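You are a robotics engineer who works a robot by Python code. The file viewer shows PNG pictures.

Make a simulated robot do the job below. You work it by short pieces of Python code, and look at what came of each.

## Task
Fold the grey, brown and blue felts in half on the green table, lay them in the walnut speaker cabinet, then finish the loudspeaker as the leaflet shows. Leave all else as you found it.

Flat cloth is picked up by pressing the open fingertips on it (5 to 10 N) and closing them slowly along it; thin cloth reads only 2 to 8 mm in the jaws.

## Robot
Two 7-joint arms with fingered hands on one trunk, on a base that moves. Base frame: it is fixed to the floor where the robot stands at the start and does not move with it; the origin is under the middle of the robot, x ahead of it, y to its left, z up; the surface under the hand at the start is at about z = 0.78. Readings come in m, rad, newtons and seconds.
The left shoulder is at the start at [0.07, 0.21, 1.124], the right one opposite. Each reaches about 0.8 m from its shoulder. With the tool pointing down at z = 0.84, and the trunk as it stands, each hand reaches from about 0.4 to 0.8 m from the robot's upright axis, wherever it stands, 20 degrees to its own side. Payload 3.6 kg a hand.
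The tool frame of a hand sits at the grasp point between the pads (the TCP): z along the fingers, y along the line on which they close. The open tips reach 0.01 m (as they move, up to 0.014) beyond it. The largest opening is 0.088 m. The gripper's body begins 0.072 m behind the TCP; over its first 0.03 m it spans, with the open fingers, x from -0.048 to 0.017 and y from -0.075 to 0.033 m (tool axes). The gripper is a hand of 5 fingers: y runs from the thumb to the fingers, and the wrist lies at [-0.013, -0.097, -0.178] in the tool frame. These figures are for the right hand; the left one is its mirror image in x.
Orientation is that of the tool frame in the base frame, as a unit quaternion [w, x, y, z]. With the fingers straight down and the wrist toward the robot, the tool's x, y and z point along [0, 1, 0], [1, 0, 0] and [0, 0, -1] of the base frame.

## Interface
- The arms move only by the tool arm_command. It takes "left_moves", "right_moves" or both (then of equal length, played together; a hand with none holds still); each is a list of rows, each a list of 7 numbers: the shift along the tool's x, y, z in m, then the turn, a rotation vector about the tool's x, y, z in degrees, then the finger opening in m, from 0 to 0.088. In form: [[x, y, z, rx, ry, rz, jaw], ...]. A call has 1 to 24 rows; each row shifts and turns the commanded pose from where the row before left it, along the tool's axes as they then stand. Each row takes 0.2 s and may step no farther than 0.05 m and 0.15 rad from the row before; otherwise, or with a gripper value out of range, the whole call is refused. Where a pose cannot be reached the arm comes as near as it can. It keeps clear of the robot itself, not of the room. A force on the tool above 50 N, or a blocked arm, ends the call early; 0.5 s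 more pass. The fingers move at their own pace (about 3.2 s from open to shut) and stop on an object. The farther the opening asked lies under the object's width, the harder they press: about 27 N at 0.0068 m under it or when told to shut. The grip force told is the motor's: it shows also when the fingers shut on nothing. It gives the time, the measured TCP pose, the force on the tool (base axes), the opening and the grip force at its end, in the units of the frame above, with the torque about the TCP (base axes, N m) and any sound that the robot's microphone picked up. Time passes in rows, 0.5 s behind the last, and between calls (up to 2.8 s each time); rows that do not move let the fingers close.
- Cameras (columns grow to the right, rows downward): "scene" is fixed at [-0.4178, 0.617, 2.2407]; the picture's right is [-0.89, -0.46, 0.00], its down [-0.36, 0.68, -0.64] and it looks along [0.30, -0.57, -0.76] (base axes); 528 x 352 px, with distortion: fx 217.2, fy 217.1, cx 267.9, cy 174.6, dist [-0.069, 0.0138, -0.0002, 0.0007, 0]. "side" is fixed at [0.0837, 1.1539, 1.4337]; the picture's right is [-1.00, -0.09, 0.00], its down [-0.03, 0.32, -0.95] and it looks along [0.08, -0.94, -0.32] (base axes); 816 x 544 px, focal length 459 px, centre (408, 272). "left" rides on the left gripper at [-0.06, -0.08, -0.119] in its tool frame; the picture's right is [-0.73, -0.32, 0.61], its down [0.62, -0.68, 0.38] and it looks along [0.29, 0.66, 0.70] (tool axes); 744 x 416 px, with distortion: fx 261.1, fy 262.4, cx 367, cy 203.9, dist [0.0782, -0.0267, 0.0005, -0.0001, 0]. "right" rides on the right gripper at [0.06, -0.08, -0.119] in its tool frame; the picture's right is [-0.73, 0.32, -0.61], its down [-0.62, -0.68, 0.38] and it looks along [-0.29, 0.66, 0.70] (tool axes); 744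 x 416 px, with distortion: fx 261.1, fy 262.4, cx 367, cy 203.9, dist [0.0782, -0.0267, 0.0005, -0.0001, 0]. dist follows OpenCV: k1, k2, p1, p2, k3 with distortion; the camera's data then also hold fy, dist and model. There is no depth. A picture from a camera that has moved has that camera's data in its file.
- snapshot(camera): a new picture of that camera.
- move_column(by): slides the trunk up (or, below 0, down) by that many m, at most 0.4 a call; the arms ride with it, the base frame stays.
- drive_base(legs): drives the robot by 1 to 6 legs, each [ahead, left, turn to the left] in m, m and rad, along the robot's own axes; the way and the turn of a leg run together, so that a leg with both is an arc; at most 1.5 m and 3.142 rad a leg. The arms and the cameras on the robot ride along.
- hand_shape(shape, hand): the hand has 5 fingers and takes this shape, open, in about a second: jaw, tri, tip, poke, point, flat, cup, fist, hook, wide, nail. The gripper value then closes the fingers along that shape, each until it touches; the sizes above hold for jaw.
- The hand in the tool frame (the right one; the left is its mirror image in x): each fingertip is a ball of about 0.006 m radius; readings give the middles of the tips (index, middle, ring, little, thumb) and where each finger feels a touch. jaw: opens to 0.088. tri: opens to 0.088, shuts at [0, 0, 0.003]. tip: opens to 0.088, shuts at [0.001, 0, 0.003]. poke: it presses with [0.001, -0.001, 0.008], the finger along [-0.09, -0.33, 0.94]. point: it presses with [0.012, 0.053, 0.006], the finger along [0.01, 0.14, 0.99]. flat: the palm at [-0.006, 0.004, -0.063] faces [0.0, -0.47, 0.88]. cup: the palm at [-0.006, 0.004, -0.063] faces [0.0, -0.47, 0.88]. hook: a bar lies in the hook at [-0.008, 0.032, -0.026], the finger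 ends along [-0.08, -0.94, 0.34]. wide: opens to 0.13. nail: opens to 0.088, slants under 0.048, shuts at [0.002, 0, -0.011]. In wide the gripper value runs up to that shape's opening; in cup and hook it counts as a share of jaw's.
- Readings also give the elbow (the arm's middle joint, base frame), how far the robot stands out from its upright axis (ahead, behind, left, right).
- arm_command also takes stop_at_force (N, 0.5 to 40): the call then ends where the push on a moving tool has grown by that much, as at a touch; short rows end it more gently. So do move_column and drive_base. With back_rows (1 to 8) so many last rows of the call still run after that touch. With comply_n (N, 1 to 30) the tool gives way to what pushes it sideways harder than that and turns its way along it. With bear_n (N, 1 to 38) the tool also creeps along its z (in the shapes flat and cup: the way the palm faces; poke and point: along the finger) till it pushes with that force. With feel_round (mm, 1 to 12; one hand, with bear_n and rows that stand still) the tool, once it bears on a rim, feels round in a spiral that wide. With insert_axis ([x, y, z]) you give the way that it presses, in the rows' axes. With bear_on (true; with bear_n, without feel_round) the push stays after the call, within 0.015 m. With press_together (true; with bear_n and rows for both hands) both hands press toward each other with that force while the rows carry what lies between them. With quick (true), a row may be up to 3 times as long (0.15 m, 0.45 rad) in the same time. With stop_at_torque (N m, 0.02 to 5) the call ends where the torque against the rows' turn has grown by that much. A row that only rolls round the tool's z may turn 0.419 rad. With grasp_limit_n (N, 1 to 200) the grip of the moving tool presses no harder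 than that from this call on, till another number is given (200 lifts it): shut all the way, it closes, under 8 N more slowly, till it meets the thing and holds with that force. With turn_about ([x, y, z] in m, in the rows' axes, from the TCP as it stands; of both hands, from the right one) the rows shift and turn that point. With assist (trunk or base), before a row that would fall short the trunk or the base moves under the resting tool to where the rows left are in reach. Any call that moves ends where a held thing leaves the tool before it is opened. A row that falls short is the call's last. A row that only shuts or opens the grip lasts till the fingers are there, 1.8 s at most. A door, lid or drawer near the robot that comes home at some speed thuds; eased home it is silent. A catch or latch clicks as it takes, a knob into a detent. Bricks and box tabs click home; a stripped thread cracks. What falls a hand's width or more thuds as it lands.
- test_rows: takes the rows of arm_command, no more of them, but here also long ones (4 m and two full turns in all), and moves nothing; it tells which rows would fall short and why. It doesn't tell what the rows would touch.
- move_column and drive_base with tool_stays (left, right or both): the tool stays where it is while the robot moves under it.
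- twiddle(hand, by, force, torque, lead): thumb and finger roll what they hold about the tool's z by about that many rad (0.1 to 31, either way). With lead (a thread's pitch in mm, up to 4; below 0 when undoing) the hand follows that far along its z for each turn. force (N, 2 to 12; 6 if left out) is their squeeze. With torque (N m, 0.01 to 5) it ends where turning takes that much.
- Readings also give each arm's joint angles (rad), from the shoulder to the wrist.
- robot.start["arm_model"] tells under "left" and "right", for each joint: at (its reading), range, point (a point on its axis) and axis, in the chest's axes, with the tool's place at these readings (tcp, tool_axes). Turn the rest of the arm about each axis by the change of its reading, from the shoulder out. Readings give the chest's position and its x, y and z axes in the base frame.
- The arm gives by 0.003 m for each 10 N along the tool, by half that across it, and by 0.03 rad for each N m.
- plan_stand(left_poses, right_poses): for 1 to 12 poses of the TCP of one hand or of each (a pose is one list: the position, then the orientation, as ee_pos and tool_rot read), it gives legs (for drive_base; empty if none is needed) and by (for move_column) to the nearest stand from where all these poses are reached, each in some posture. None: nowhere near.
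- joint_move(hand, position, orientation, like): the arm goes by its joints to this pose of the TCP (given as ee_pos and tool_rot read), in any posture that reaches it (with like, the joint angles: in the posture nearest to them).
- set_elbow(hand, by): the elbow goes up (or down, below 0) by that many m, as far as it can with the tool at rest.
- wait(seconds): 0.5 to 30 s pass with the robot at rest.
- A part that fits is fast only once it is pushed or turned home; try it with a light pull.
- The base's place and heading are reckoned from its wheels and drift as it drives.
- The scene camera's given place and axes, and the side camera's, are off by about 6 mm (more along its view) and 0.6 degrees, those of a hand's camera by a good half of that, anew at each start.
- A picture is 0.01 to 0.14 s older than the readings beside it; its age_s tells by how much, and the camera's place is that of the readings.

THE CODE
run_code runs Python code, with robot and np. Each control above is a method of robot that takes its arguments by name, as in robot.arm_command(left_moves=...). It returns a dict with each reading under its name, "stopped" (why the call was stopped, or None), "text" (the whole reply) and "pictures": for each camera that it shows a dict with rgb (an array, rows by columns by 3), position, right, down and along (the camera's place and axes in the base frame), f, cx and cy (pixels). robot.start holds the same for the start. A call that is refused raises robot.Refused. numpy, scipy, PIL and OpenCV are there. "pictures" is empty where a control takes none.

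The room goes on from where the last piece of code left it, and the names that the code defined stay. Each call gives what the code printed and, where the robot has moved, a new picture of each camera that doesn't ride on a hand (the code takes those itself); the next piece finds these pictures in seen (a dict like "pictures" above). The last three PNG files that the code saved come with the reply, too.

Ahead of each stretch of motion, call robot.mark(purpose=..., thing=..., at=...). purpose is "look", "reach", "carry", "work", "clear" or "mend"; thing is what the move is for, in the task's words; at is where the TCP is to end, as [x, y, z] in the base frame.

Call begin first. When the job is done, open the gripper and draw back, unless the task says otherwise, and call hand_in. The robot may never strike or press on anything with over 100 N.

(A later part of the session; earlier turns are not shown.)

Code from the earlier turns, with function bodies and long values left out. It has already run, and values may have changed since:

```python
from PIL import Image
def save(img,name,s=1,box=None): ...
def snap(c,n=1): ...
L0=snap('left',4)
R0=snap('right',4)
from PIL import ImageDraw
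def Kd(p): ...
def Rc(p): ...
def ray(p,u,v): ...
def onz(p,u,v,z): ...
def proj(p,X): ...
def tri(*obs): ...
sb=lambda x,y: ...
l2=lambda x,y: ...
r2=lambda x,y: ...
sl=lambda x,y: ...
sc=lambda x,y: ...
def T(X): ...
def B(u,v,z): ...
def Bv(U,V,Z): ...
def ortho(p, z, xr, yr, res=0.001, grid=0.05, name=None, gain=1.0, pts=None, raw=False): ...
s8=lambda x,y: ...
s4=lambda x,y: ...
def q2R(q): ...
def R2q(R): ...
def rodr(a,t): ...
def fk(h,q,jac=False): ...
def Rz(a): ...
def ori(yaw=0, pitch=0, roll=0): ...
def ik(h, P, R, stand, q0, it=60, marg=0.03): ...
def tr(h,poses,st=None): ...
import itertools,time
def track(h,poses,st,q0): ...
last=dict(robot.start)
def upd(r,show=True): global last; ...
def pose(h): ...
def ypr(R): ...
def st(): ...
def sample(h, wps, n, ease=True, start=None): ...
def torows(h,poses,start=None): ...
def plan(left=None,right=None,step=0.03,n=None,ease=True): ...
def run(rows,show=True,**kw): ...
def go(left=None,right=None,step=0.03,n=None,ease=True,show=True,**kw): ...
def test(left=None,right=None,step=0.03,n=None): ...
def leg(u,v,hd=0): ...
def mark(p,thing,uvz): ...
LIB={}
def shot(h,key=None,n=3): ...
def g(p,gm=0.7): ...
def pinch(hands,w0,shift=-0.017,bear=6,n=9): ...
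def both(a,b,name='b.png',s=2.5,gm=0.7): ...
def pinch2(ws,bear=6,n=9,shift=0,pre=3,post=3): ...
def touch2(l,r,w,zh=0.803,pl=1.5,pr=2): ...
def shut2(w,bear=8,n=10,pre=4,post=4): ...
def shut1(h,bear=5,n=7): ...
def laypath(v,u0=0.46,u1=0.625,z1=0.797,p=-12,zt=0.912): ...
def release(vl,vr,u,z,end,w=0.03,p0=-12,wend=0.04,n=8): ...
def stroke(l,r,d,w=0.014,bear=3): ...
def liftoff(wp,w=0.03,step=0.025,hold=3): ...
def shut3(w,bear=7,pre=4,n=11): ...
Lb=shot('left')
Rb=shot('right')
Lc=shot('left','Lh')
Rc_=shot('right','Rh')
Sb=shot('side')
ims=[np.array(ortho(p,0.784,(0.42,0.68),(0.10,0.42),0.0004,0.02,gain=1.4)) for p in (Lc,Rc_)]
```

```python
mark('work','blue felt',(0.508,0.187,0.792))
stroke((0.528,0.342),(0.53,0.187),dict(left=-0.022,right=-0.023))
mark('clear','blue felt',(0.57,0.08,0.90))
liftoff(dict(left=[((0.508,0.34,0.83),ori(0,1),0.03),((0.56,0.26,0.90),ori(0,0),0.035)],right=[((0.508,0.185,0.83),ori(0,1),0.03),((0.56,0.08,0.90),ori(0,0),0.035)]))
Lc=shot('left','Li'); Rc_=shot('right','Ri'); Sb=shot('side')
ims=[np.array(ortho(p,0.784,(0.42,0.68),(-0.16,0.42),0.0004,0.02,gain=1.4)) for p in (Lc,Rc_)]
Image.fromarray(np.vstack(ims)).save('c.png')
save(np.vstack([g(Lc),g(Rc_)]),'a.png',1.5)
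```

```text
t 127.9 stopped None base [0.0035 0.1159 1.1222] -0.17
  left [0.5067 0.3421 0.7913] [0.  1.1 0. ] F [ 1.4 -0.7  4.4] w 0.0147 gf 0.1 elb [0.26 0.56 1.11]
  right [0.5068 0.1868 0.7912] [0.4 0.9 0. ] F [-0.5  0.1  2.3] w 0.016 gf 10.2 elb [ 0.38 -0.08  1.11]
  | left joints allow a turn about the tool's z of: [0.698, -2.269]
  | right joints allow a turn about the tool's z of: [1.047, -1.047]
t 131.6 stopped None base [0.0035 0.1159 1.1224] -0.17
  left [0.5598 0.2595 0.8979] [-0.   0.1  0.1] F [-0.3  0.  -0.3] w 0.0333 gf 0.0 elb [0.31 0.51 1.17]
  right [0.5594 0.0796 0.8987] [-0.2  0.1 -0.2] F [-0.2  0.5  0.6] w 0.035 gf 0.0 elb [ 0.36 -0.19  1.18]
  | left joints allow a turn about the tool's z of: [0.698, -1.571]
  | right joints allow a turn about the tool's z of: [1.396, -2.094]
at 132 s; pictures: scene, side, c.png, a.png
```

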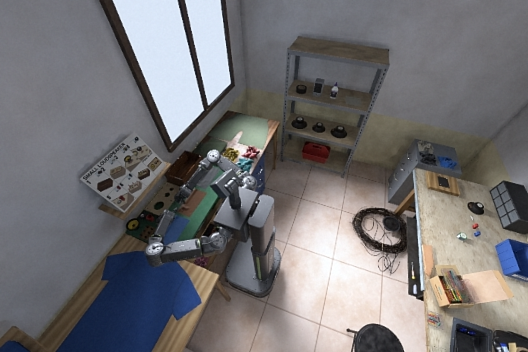

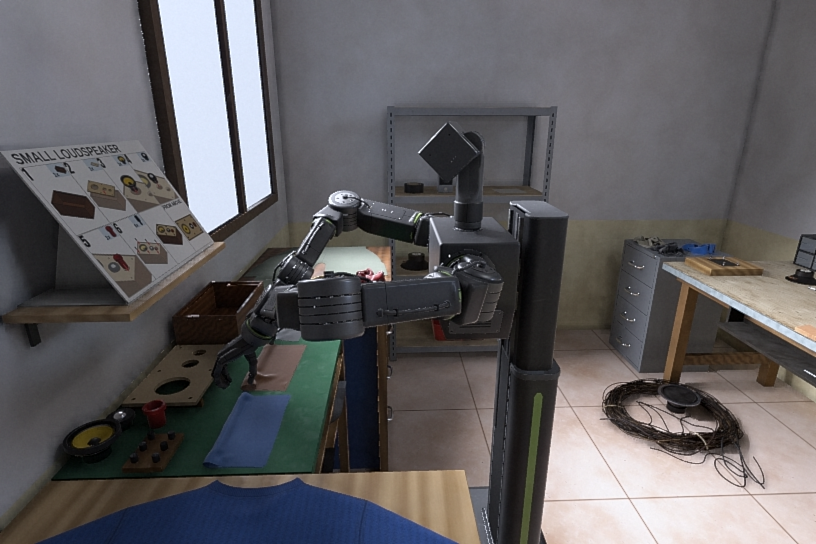

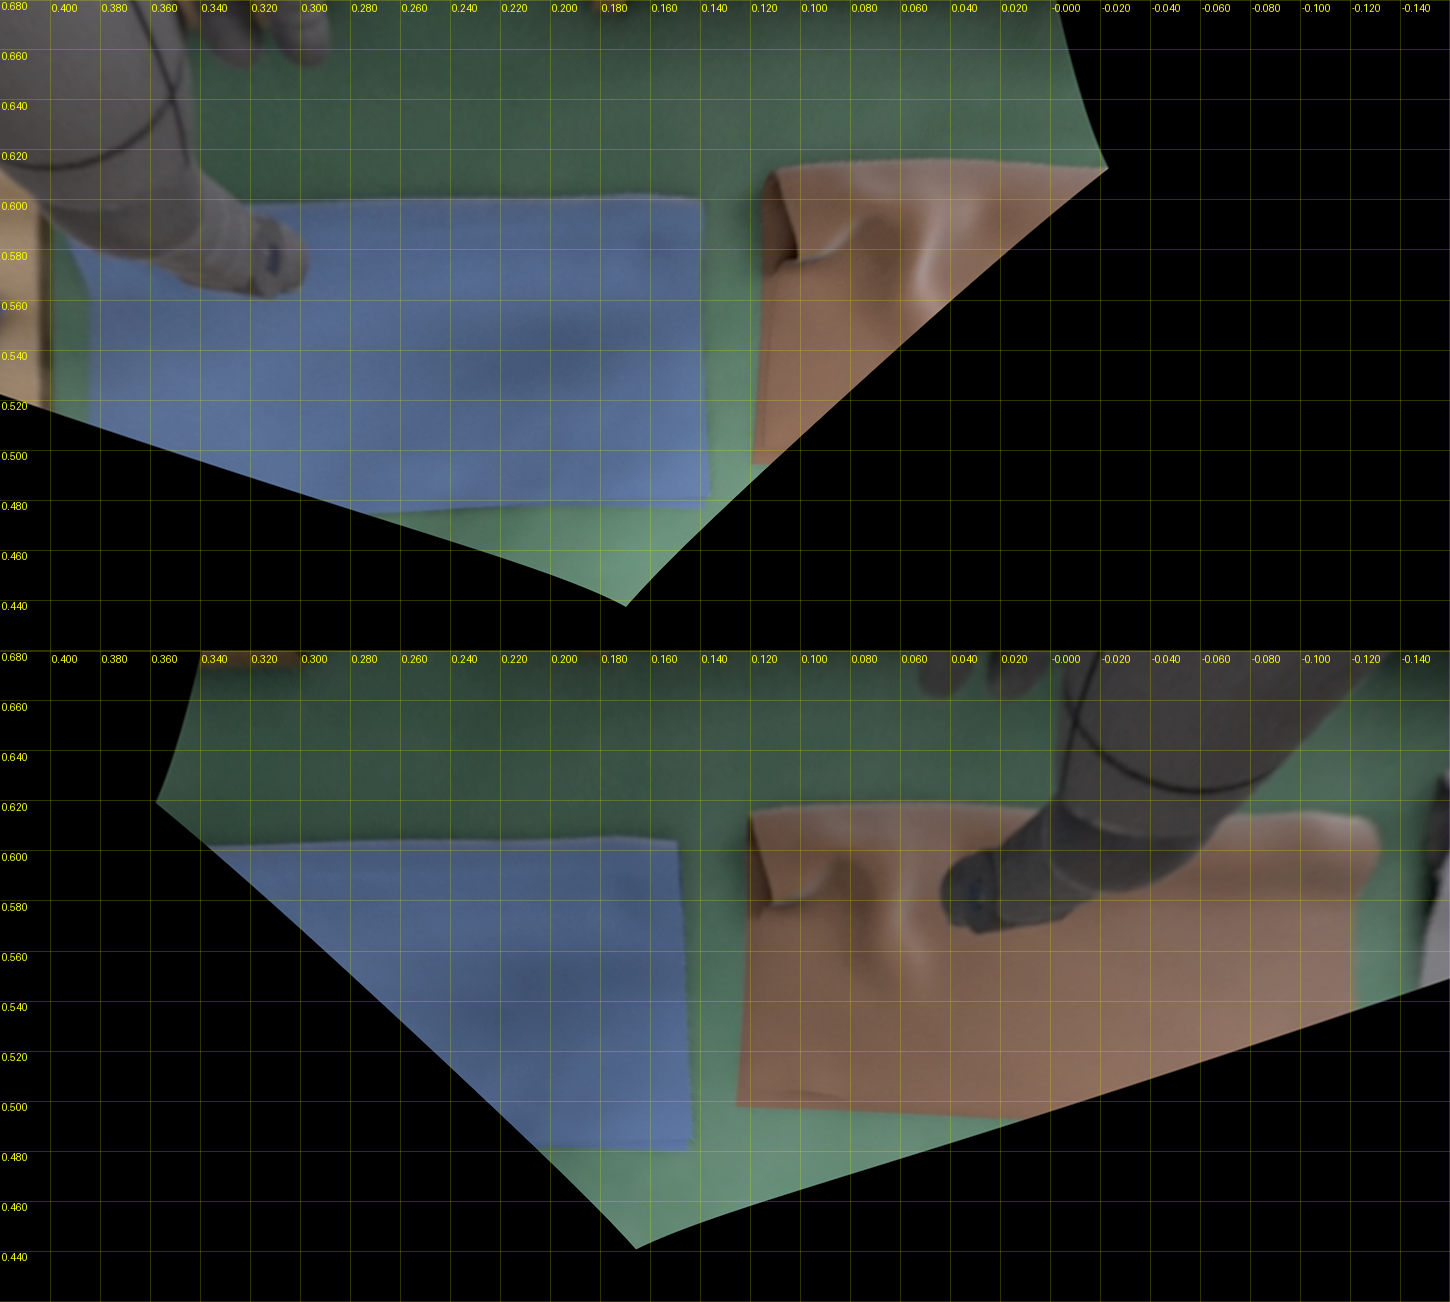

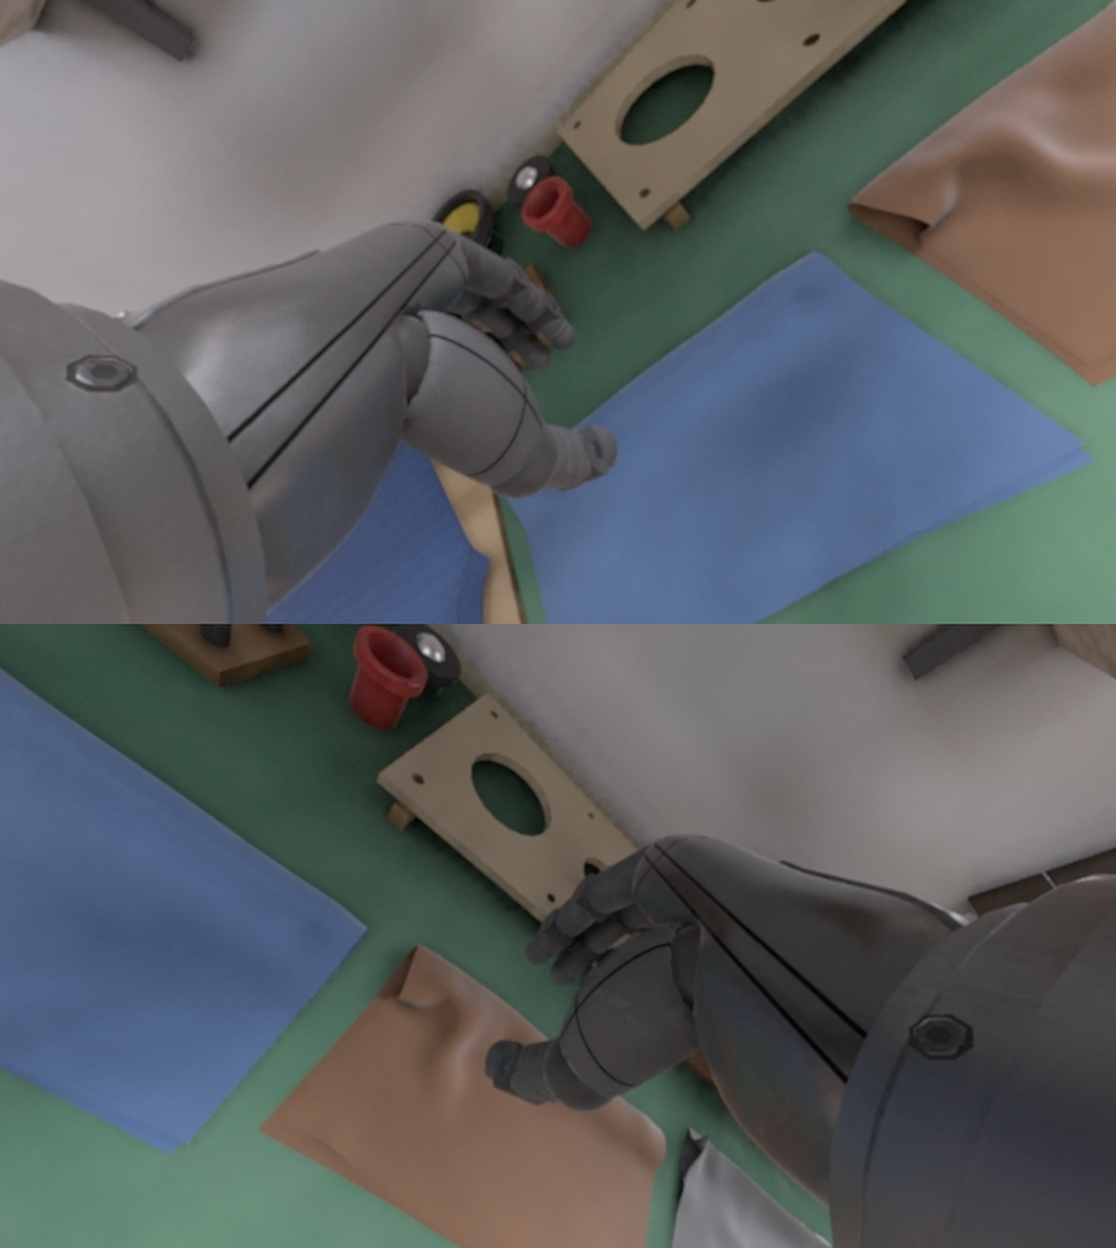

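```python
LIB['L0']=dict(L0,cam='left',tool=(np.array(robot.start['left_ee_pos']),q2R(robot.start['left_tool_rot'])),base=robot.start['robot x, y, heading'])
LIB['R0']=dict(R0,cam='right',tool=(np.array(robot.start['right_ee_pos']),q2R(robot.start['right_tool_rot'])),base=robot.start['robot x, y, heading'])
def crops(items,name,half=24,s=8,gm=0.55,cols=4):
    # items: (picture, 3D table point or pixel, label)
    tiles=[]
    for p,X,lab in items:
        c=proj(p,B(*X)) if len(X)==3 else np.array(X,float)
        x0,y0=int(round(c[0]))-half,int(round(c[1]))-half
        im=Image.fromarray(g(p,gm)).crop((x0,y0,x0+2*half,y0+2*half)).resize((2*half*s,2*half*s),Image.BICUBIC)
        D=ImageDraw.Draw(im,'RGBA')
        for k in range(x0,x0+2*half):
            if k%10==0: x=(k-x0+.5)*s; D.line([(x,0),(x,8)],fill='yellow'); D.text((x+2,8),str(k),fill='yellow')
        for k in range(y0,y0+2*half):
            if k%10==0: y=(k-y0+.5)*s; D.line([(0,y),(8,y)],fill='yellow'); D.text((9,y-5),str(k),fill='yellow')
        x,y=(c[0]-x0+.5)*s,(c[1]-y0+.5)*s; D.ellipse([x-2,y-2,x+2,y+2],fill='cyan')
        D.text((4,2*half*s-14),f"{lab} o=({x0},{y0})",fill='white')
        tiles.append(np.array(im))
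    while len(tiles)%cols: tiles.append(np.zeros_like(tiles[0]))
    Image.fromarray(np.vstack([np.hstack(tiles[i:i+cols]) for i in range(0,len(tiles),cols)])).save(name)
ims=[np.array(ortho(LIB[k],0.885,(0.66,0.90),(-0.43,-0.09),0.00045,0.02,gain=1.7)) for k in ('L1','R1','L2','R2')]
Image.fromarray(np.vstack([np.hstack(ims[:2]),np.hstack(ims[2:])])).save('c.png')
crops([(LIB[k],X,k) for k,X in [('L0',(0.86,-0.113,0.885)),('L1',(0.86,-0.113,0.885)),('L2',(0.86,-0.113,0.885)),('L1',(0.685,-0.113,0.885)),
  ('R0',(0.86,-0.403,0.885)),('R1',(0.86,-0.403,0.885)),('R2',(0.86,-0.403,0.885)),('R1',(0.685,-0.403,0.885))]],'a.png')
```

```text
at 132 s; pictures: c.png, a.png
```

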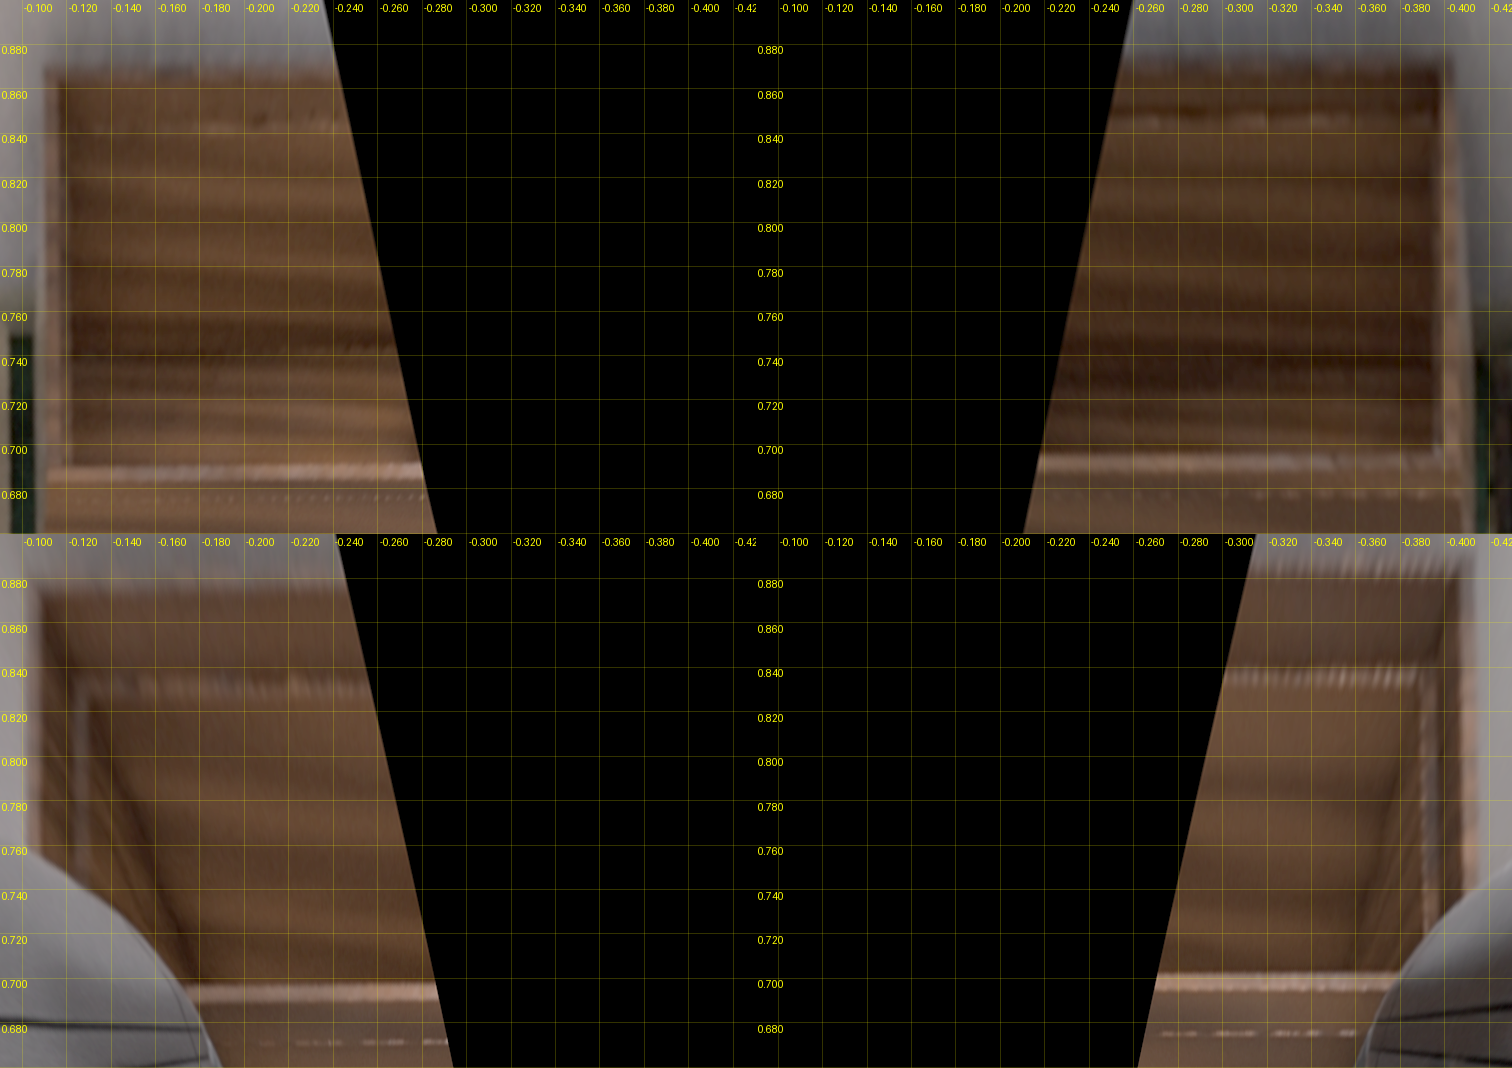

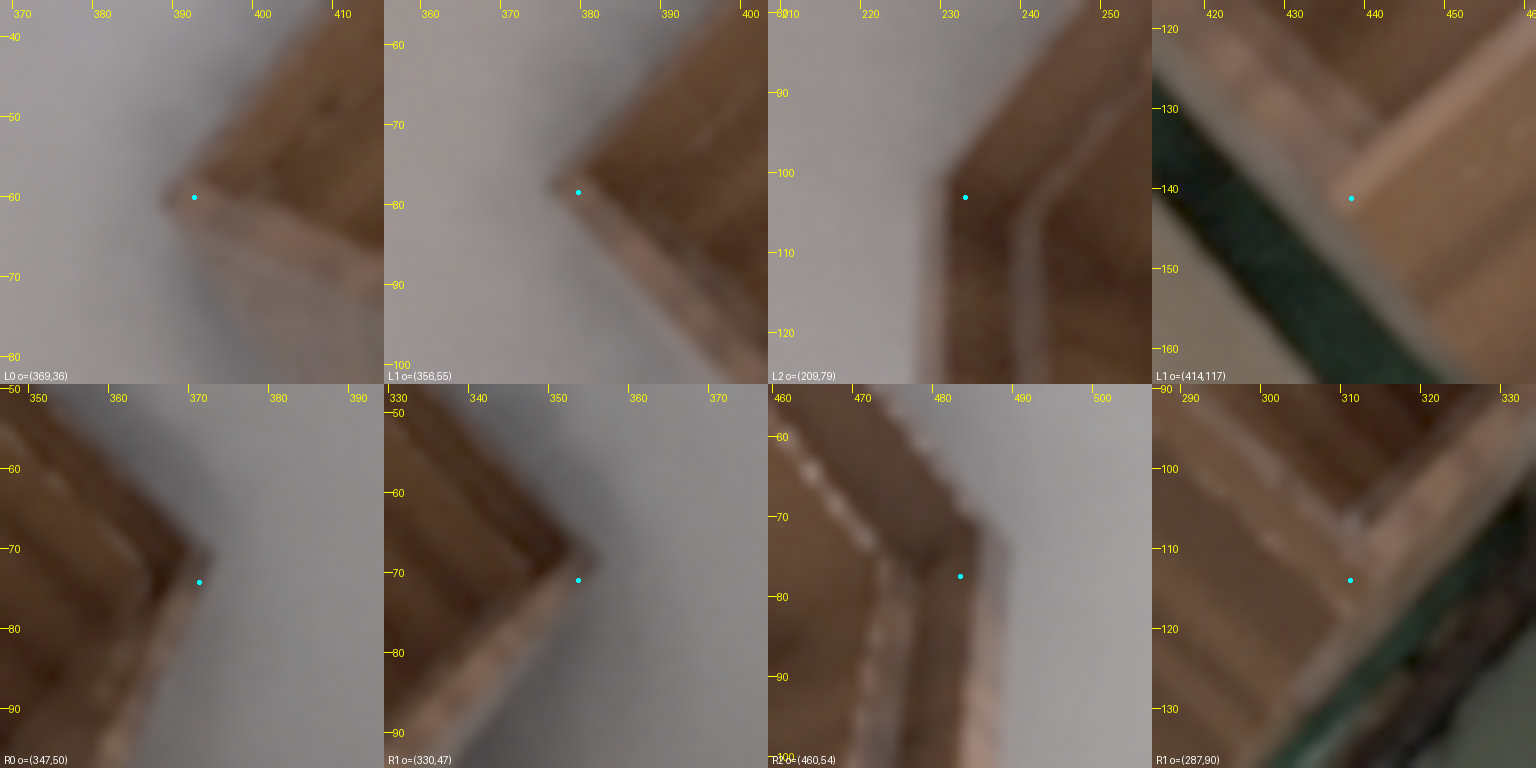

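```python
def boxd(p,lo,hi): return np.linalg.norm(np.maximum(np.maximum(np.array(lo)-p,p-np.array(hi)),0))
def shelfd(pts,tcp=None):
    segs=[(pts[1],pts[3]),(pts[3],pts[5]),(pts[5],pts[6])]
    P_=np.vstack([np.linspace(a,b,12) for a,b in segs])
    return min(min(boxd(p,(0.672,-0.082,1.098),(0.9,0.405,1.125)),boxd(p,(0.69+max(0,p[2]-1.125)*0.55,-0.05,1.12),(0.9,0.38,1.39)) ) for p in P_)
qL=np.array(last['left_joint angles']); qR=np.array(last['right_joint angles'])
for bu,bz in itertools.product([0.11,0.125],[1.06,1.09,1.124]):
    w=[]
    for h,q0,v,v2 in [('left',qL,-0.182,0.075),('right',qR,-0.338,-0.082)]:
        poses=[(B(u,vv,z),ori(0,p)) for u,vv,z,p in [(0.61,v2,0.79,0),(0.58,v2,0.93,0),(0.60,v,1.0,0),(0.705,v,1.015,0),(0.705,v,0.92,0),(0.765,v,0.845,3),(0.813,v,0.805,5)]]
        e,qs,ps=track(h,poses,(bu,-0.14,0,bz),q0); w.append((round(e,3),round(min(shelfd(p) for p in ps),3),qs[-1][3].round(2)))
    print(bu,bz,np.array(w).tolist())
```

```text
0.11 1.06 [[0.0, 0.09, 0.69], [0.0, 0.16, 1.17]]
0.11 1.09 [[0.0, 0.088, 0.61], [0.0, 0.16, 1.13]]
0.11 1.124 [[0.0, 0.086, 0.46], [0.0, 0.16, 1.06]]
0.125 1.06 [[0.0, 0.085, 0.84], [0.0, 0.16, 1.27]]
0.125 1.09 [[0.0, 0.083, 0.79], [0.0, 0.16, 1.23]]
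0.125 1.124 [[0.0, 0.081, 0.69], [0.0, 0.16, 1.17]]
at 132 s; pictures: none, as the robot has not moved
```

```python
mark('reach','grey felt',(0.62,-0.355,0.79))
go(left=[((0.49,0.06,0.885),ori(0,0),0.026)],right=[((0.49,-0.098,0.885),ori(0,0),0.026)],step=0.03,show=False)
upd(robot.drive_base(legs=[leg(0.118,-0.14,0)]))
Lj=shot('left','Lj'); Rj=shot('right','Rj'); Sj=shot('side','Sj'); Cj=shot('scene','Cj')
ims=[np.array(ortho(p,0.785,(0.48,0.72),(-0.43,-0.11),0.0004,0.02,gain=1.4)) for p in (Lj,Rj)]
ims2=[np.array(ortho(p,0.89,(0.66,0.90),(-0.43,-0.11),0.0004,0.02,gain=1.4)) for p in (Lj,Rj)]
h_=min(i.shape[1] for i in ims+ims2)
Image.fromarray(np.vstack([np.hstack(ims2),np.hstack(ims)])).save('c.png')
save(np.vstack([g(Lj),g(Rj)]),'a.png',1.5)
```

```text
t 136.8 stopped None base [ 0.1148 -0.1379  1.1216] 0.69
  left [ 0.6049 -0.1864  0.8856] [ 0.6 -0.2 -0.2] F [-0.3 -0.1  0. ] w 0.0275 gf 0.0 elb [0.48 0.1  1.18]
  right [ 0.6067 -0.3442  0.8842] [0.4 0.1 0.4] F [-0.2  0.   0.9] w 0.0272 gf 0.1 elb [ 0.37 -0.59  1.17]
at 137 s; pictures: scene, side, c.png, a.png
```

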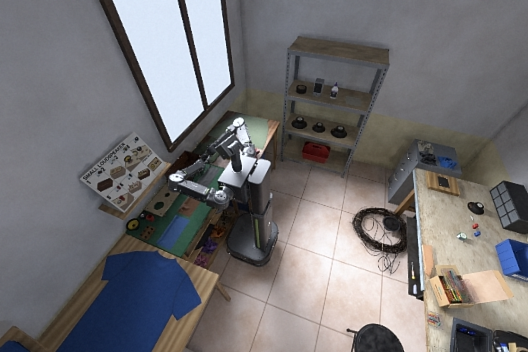

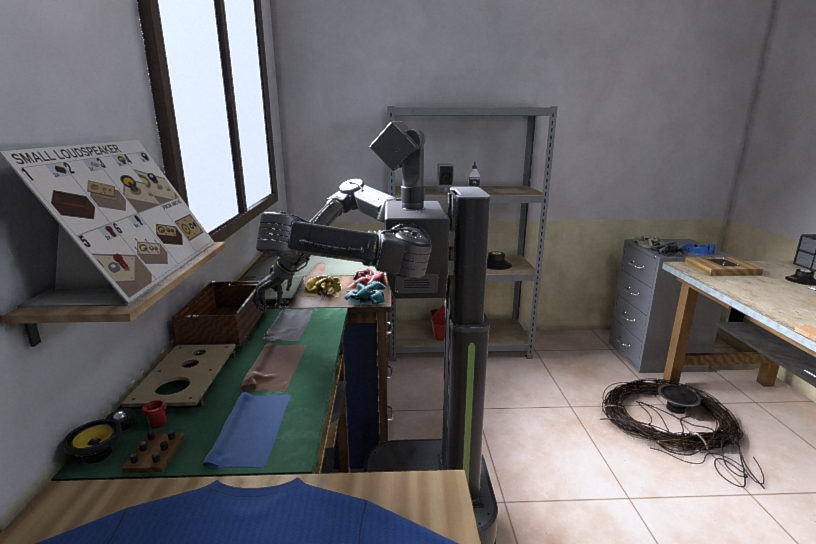

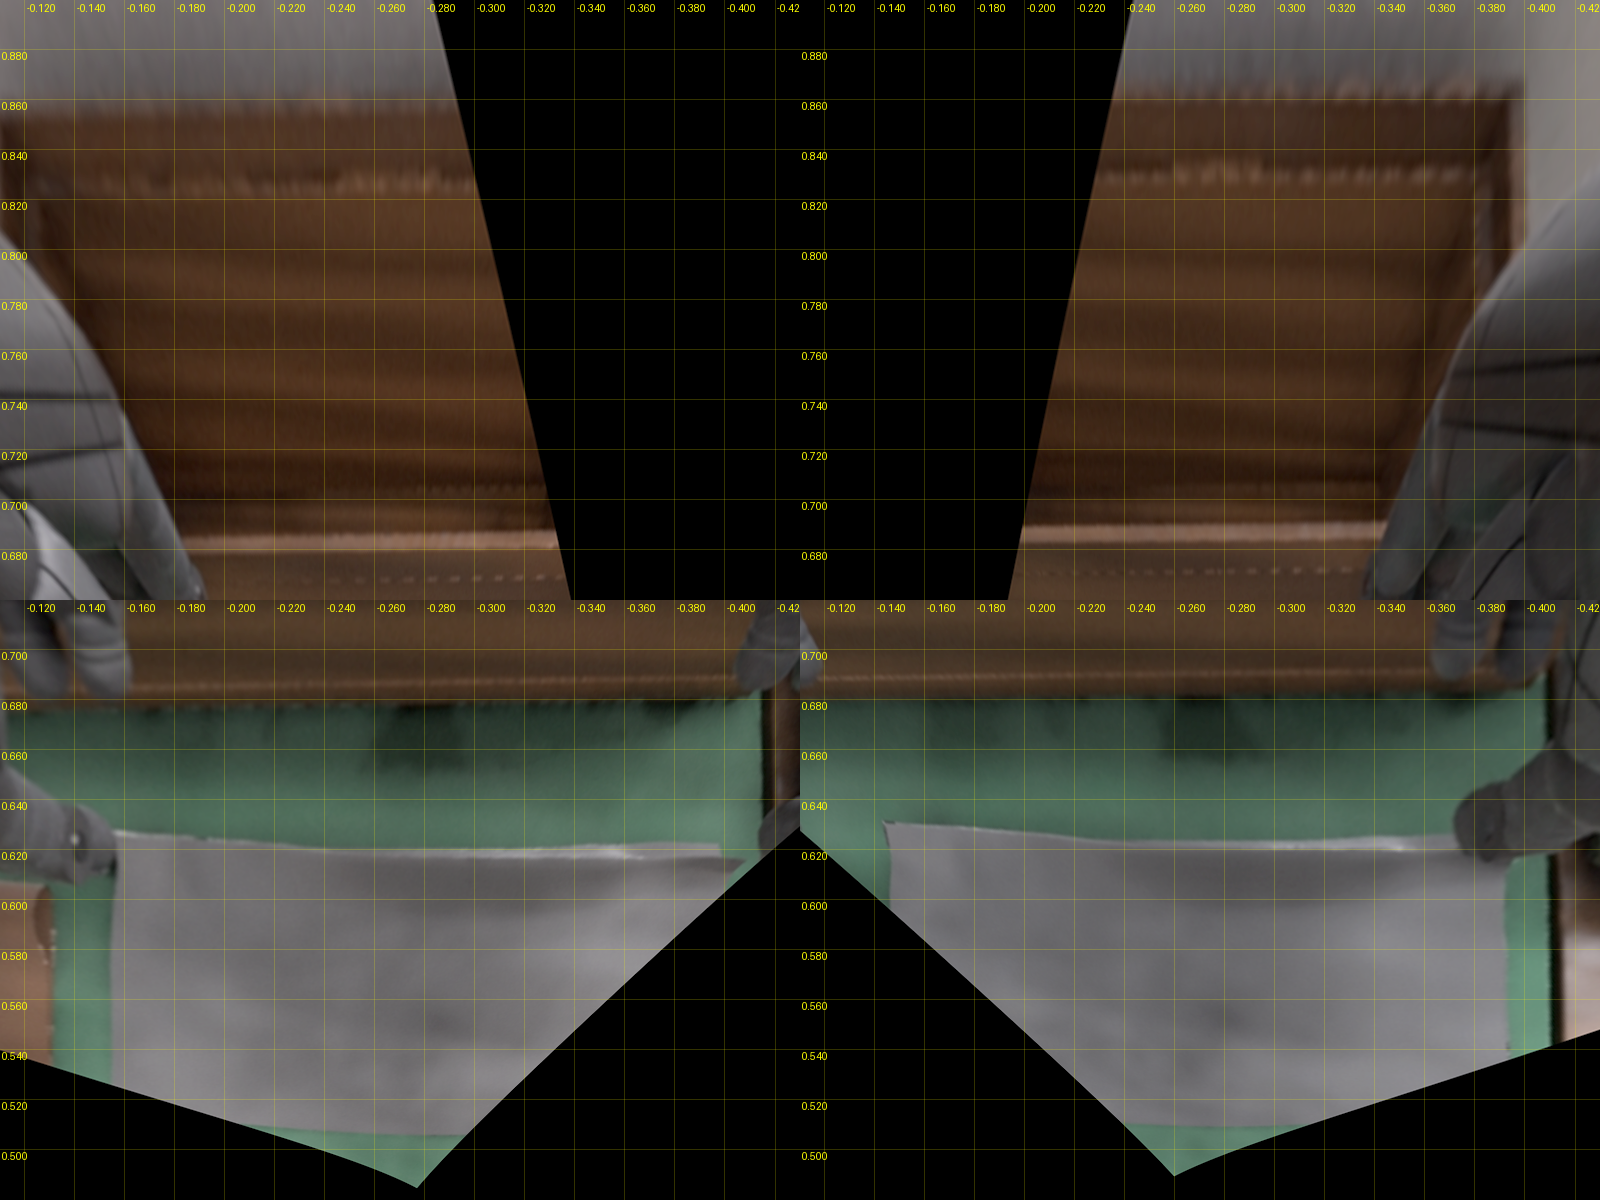

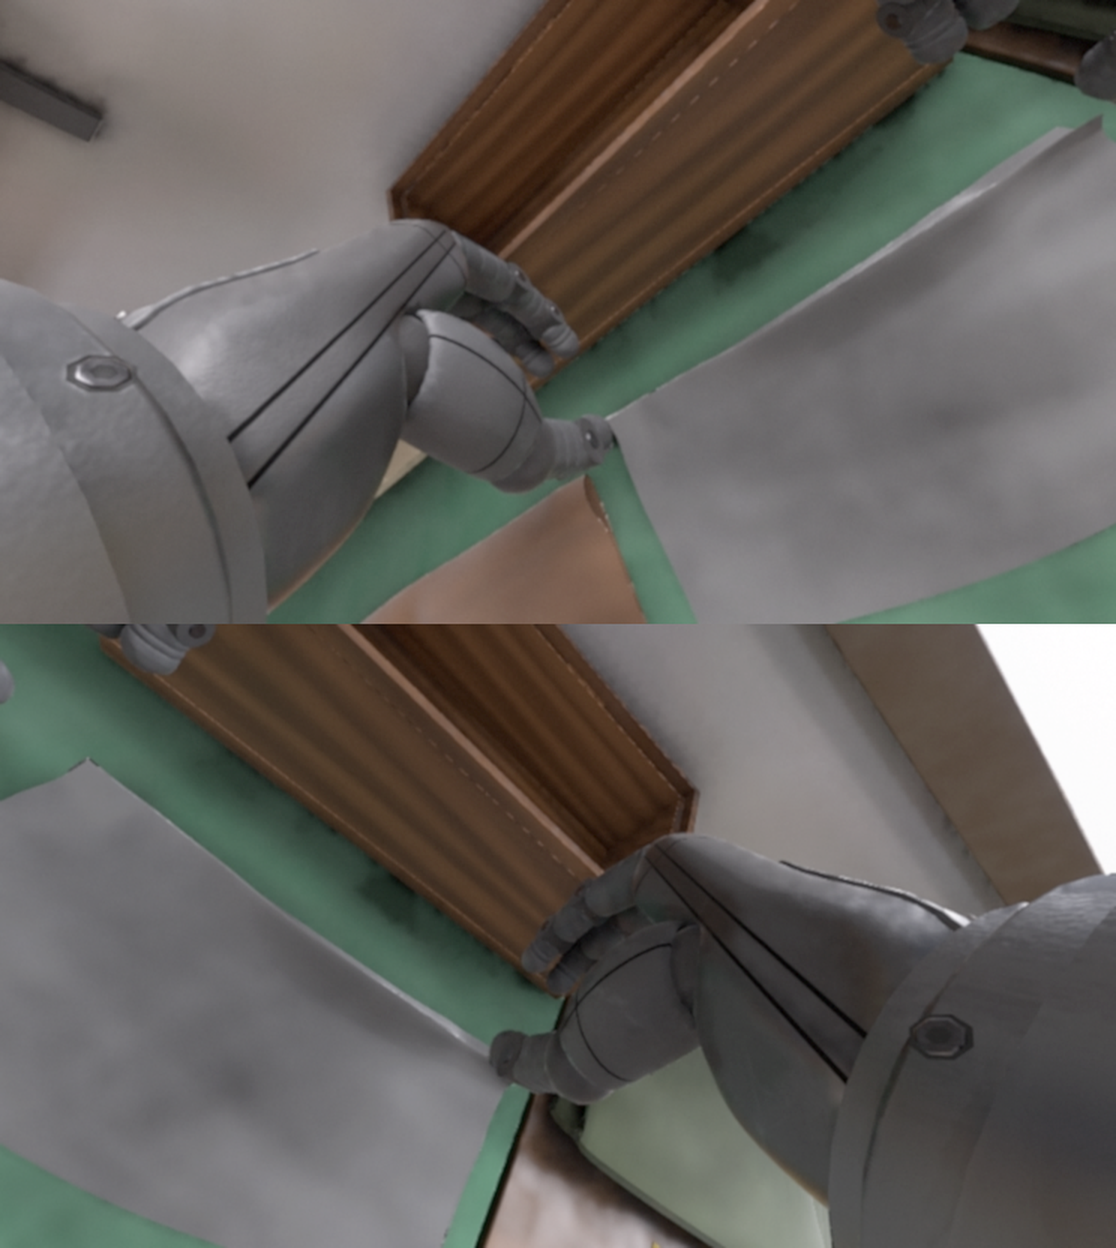

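```python
def grabfold(l,r,w=0.028,bear=5,shift=-0.012,pitch=0):
    go(left=[((l[0],l[1],0.806),ori(0,pitch),w)],right=[((r[0],r[1],0.806),ori(0,pitch),w)],step=0.018,show=False)
    go(left=[((l[0],l[1],0.786),ori(0,pitch),w)],right=[((r[0],r[1],0.786),ori(0,pitch),w)],step=0.003,ease=False,stop_at_force=3,show=False)
    pa,pb=shot('left'),shot('right'); both(pa,pb,'a.png')
    rows=[[0,0,0,0,0,0,w]]*2+[[0,shift/5,0,0,0,0,0]]*5+[[0,0,0,0,0,0,0]]*3
    for k in range(3):
        r_=run(dict(left_moves=rows,right_moves=rows),bear_n=bear,show=False)
        if not r_['stopped'] or 'held thing' not in r_['stopped']: break
        print(r_['stopped']); rows=[[0,0,0,0,0,0,0]]*6
    st(); print(last['left_fingertips'],last['right_fingertips'])
    pa,pb=shot('left'),shot('right'); both(pa,pb,'b.png')
grabfold((0.622,-0.195),(0.619,-0.351))
```

```text
t 143.0 stopped None base [ 0.1148 -0.1379  1.1206] 0.69
  left [ 0.6093 -0.1945  0.7926] [-0.2  0.2  0.1] F [-1.5  1.4  7.5] w 0.0 gf 26.9 elb [0.49 0.07 1.12]
  right [ 0.6076 -0.3511  0.794 ] [-0.1  0.3 -0. ] F [3.  1.1 6.5] w 0.0 gf 26.8 elb [ 0.38 -0.59  1.11]
  | left_mean force: [0.36, 1.03, 6.6]
  | right_mean force: [2.48, 1.19, 7.23]
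  | left joints allow a turn about the tool's z of: [1.047, -1.047]
  | right joints allow a turn about the tool's z of: [2.094, -0.698]
[[-0.0051, 0.0053, 0.0037], [0.0071, 0.003, 0.0044], [0.0232, -0.0013, 0.0015], [0.0363, 0.0005, -0.0102], [-0.0004, -0.0078, 0.003]] [[0.0062, 0.0077, 0.0057], [-0.0125, 0.0056, 0.0038], [-0.0231, -0.0011, 0.0002], [-0.035, -0.0004, -0.0106], [-0.0003, -0.0056, 0.0029]]
at 143 s; pictures: scene, side, a.png, b.png
```

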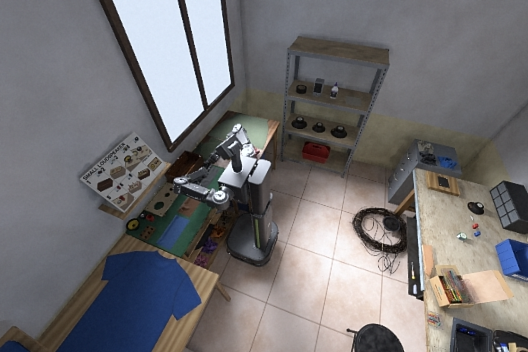

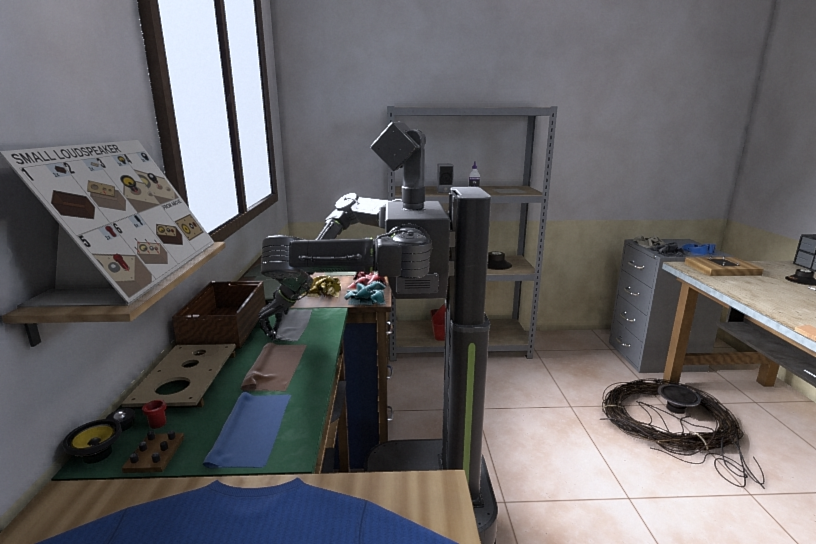

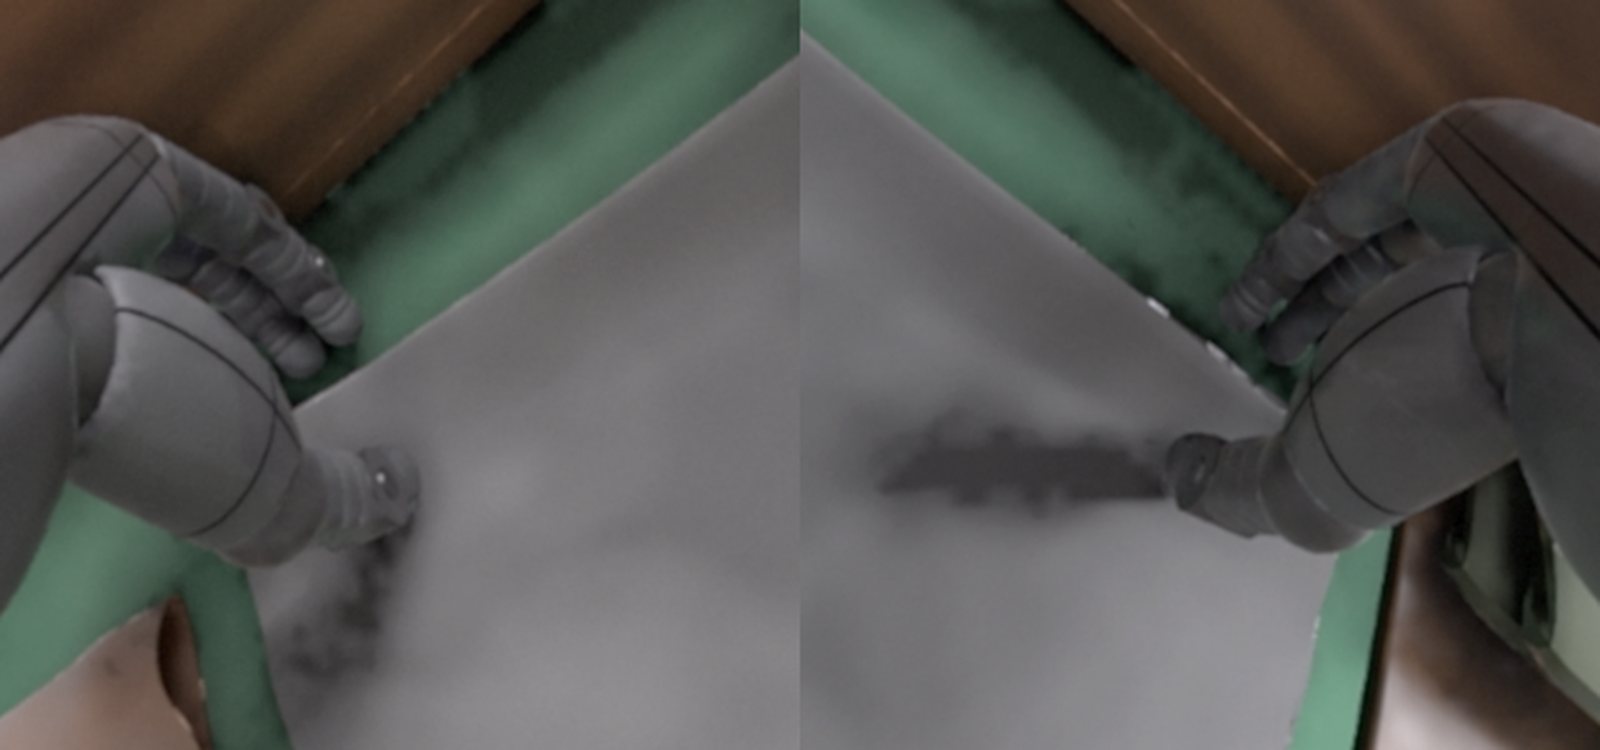

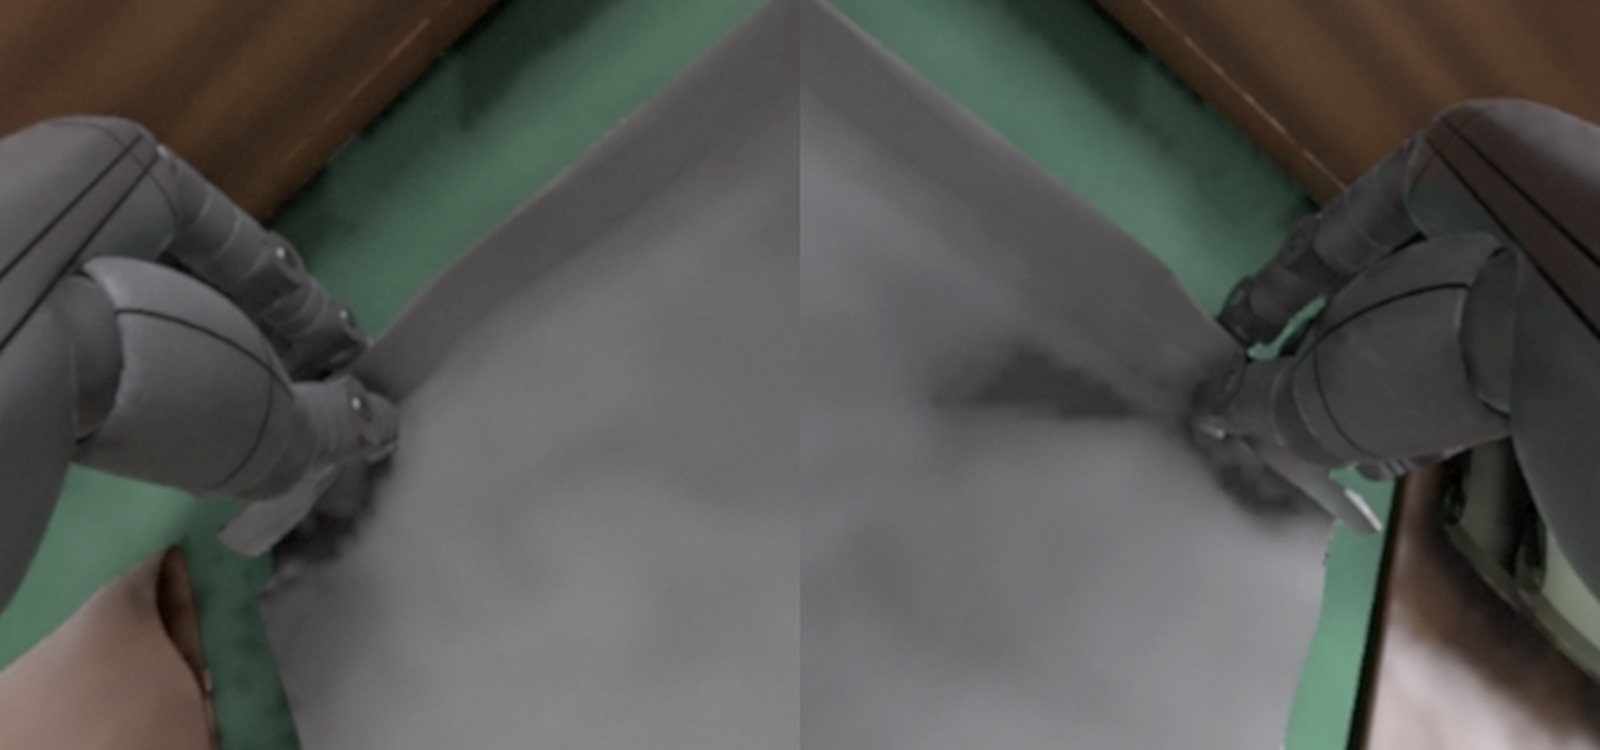

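```python
mark('carry','grey felt',(0.81,-0.333,0.81))
def over(v0,v1,u0=0.61): return [((u0-0.02,v0,0.86),ori(0,0),0),((0.60,(v0+v1)/2,0.96),ori(0,0),0),((0.645,v1,1.015),ori(0,0),0),((0.712,v1,1.015),ori(0,0),0)]
test(left=over(-0.195,-0.177),right=over(-0.351,-0.333))
go(left=over(-0.195,-0.177),right=over(-0.351,-0.333),step=0.018)
Lk=shot('left','Lk'); Rk=shot('right','Rk'); Sk=shot('side')
ims2=[np.array(ortho(p,0.89,(0.66,0.90),(-0.43,-0.09),0.00045,0.02,gain=1.6)) for p in (Lk,Rk)]
Image.fromarray(np.hstack(ims2)).save('c.png')
save(np.vstack([g(Lk),g(Rk)]),'a.png',1.5)
save(g(Sk),'b.png',8,(160,220,330,360))
```

```text
every row is in reach
left fingertips at the last pose, as now bent (base frame): [[0.734, -0.092, 1.009], [0.732, -0.079, 1.008], [0.725, -0.065, 1.012], [0.724, -0.052, 1.023], [0.722, -0.089, 1.01]]
right fingertips at the last pose, as now bent (base frame): [[0.755, -0.235, 1.006], [0.755, -0.253, 1.007], [0.751, -0.265, 1.011], [0.753, -0.277, 1.021], [0.744, -0.243, 1.008]]
t 147.5 stopped None base [ 0.1148 -0.1379  1.121 ] 0.69
  left [ 0.7126 -0.1771  1.0125] [0.2 0.2 0.2] F [-0.5 -0.1 -0.5] w 0.0 gf 26.8 elb [0.47 0.09 1.24]
  right [ 0.7127 -0.3333  1.0118] [-0.1 -0.5 -0.1] F [ 0.3 -0.1  0.7] w 0.0 gf 27.2 elb [ 0.4  -0.55  1.2 ]
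  | left joints allow a turn about the tool's z of: [0.873, -0.873]
  | right joints allow a turn about the tool's z of: [1.222, -1.571]
at 148 s; pictures: scene, side, c.png, a.png, b.png
```

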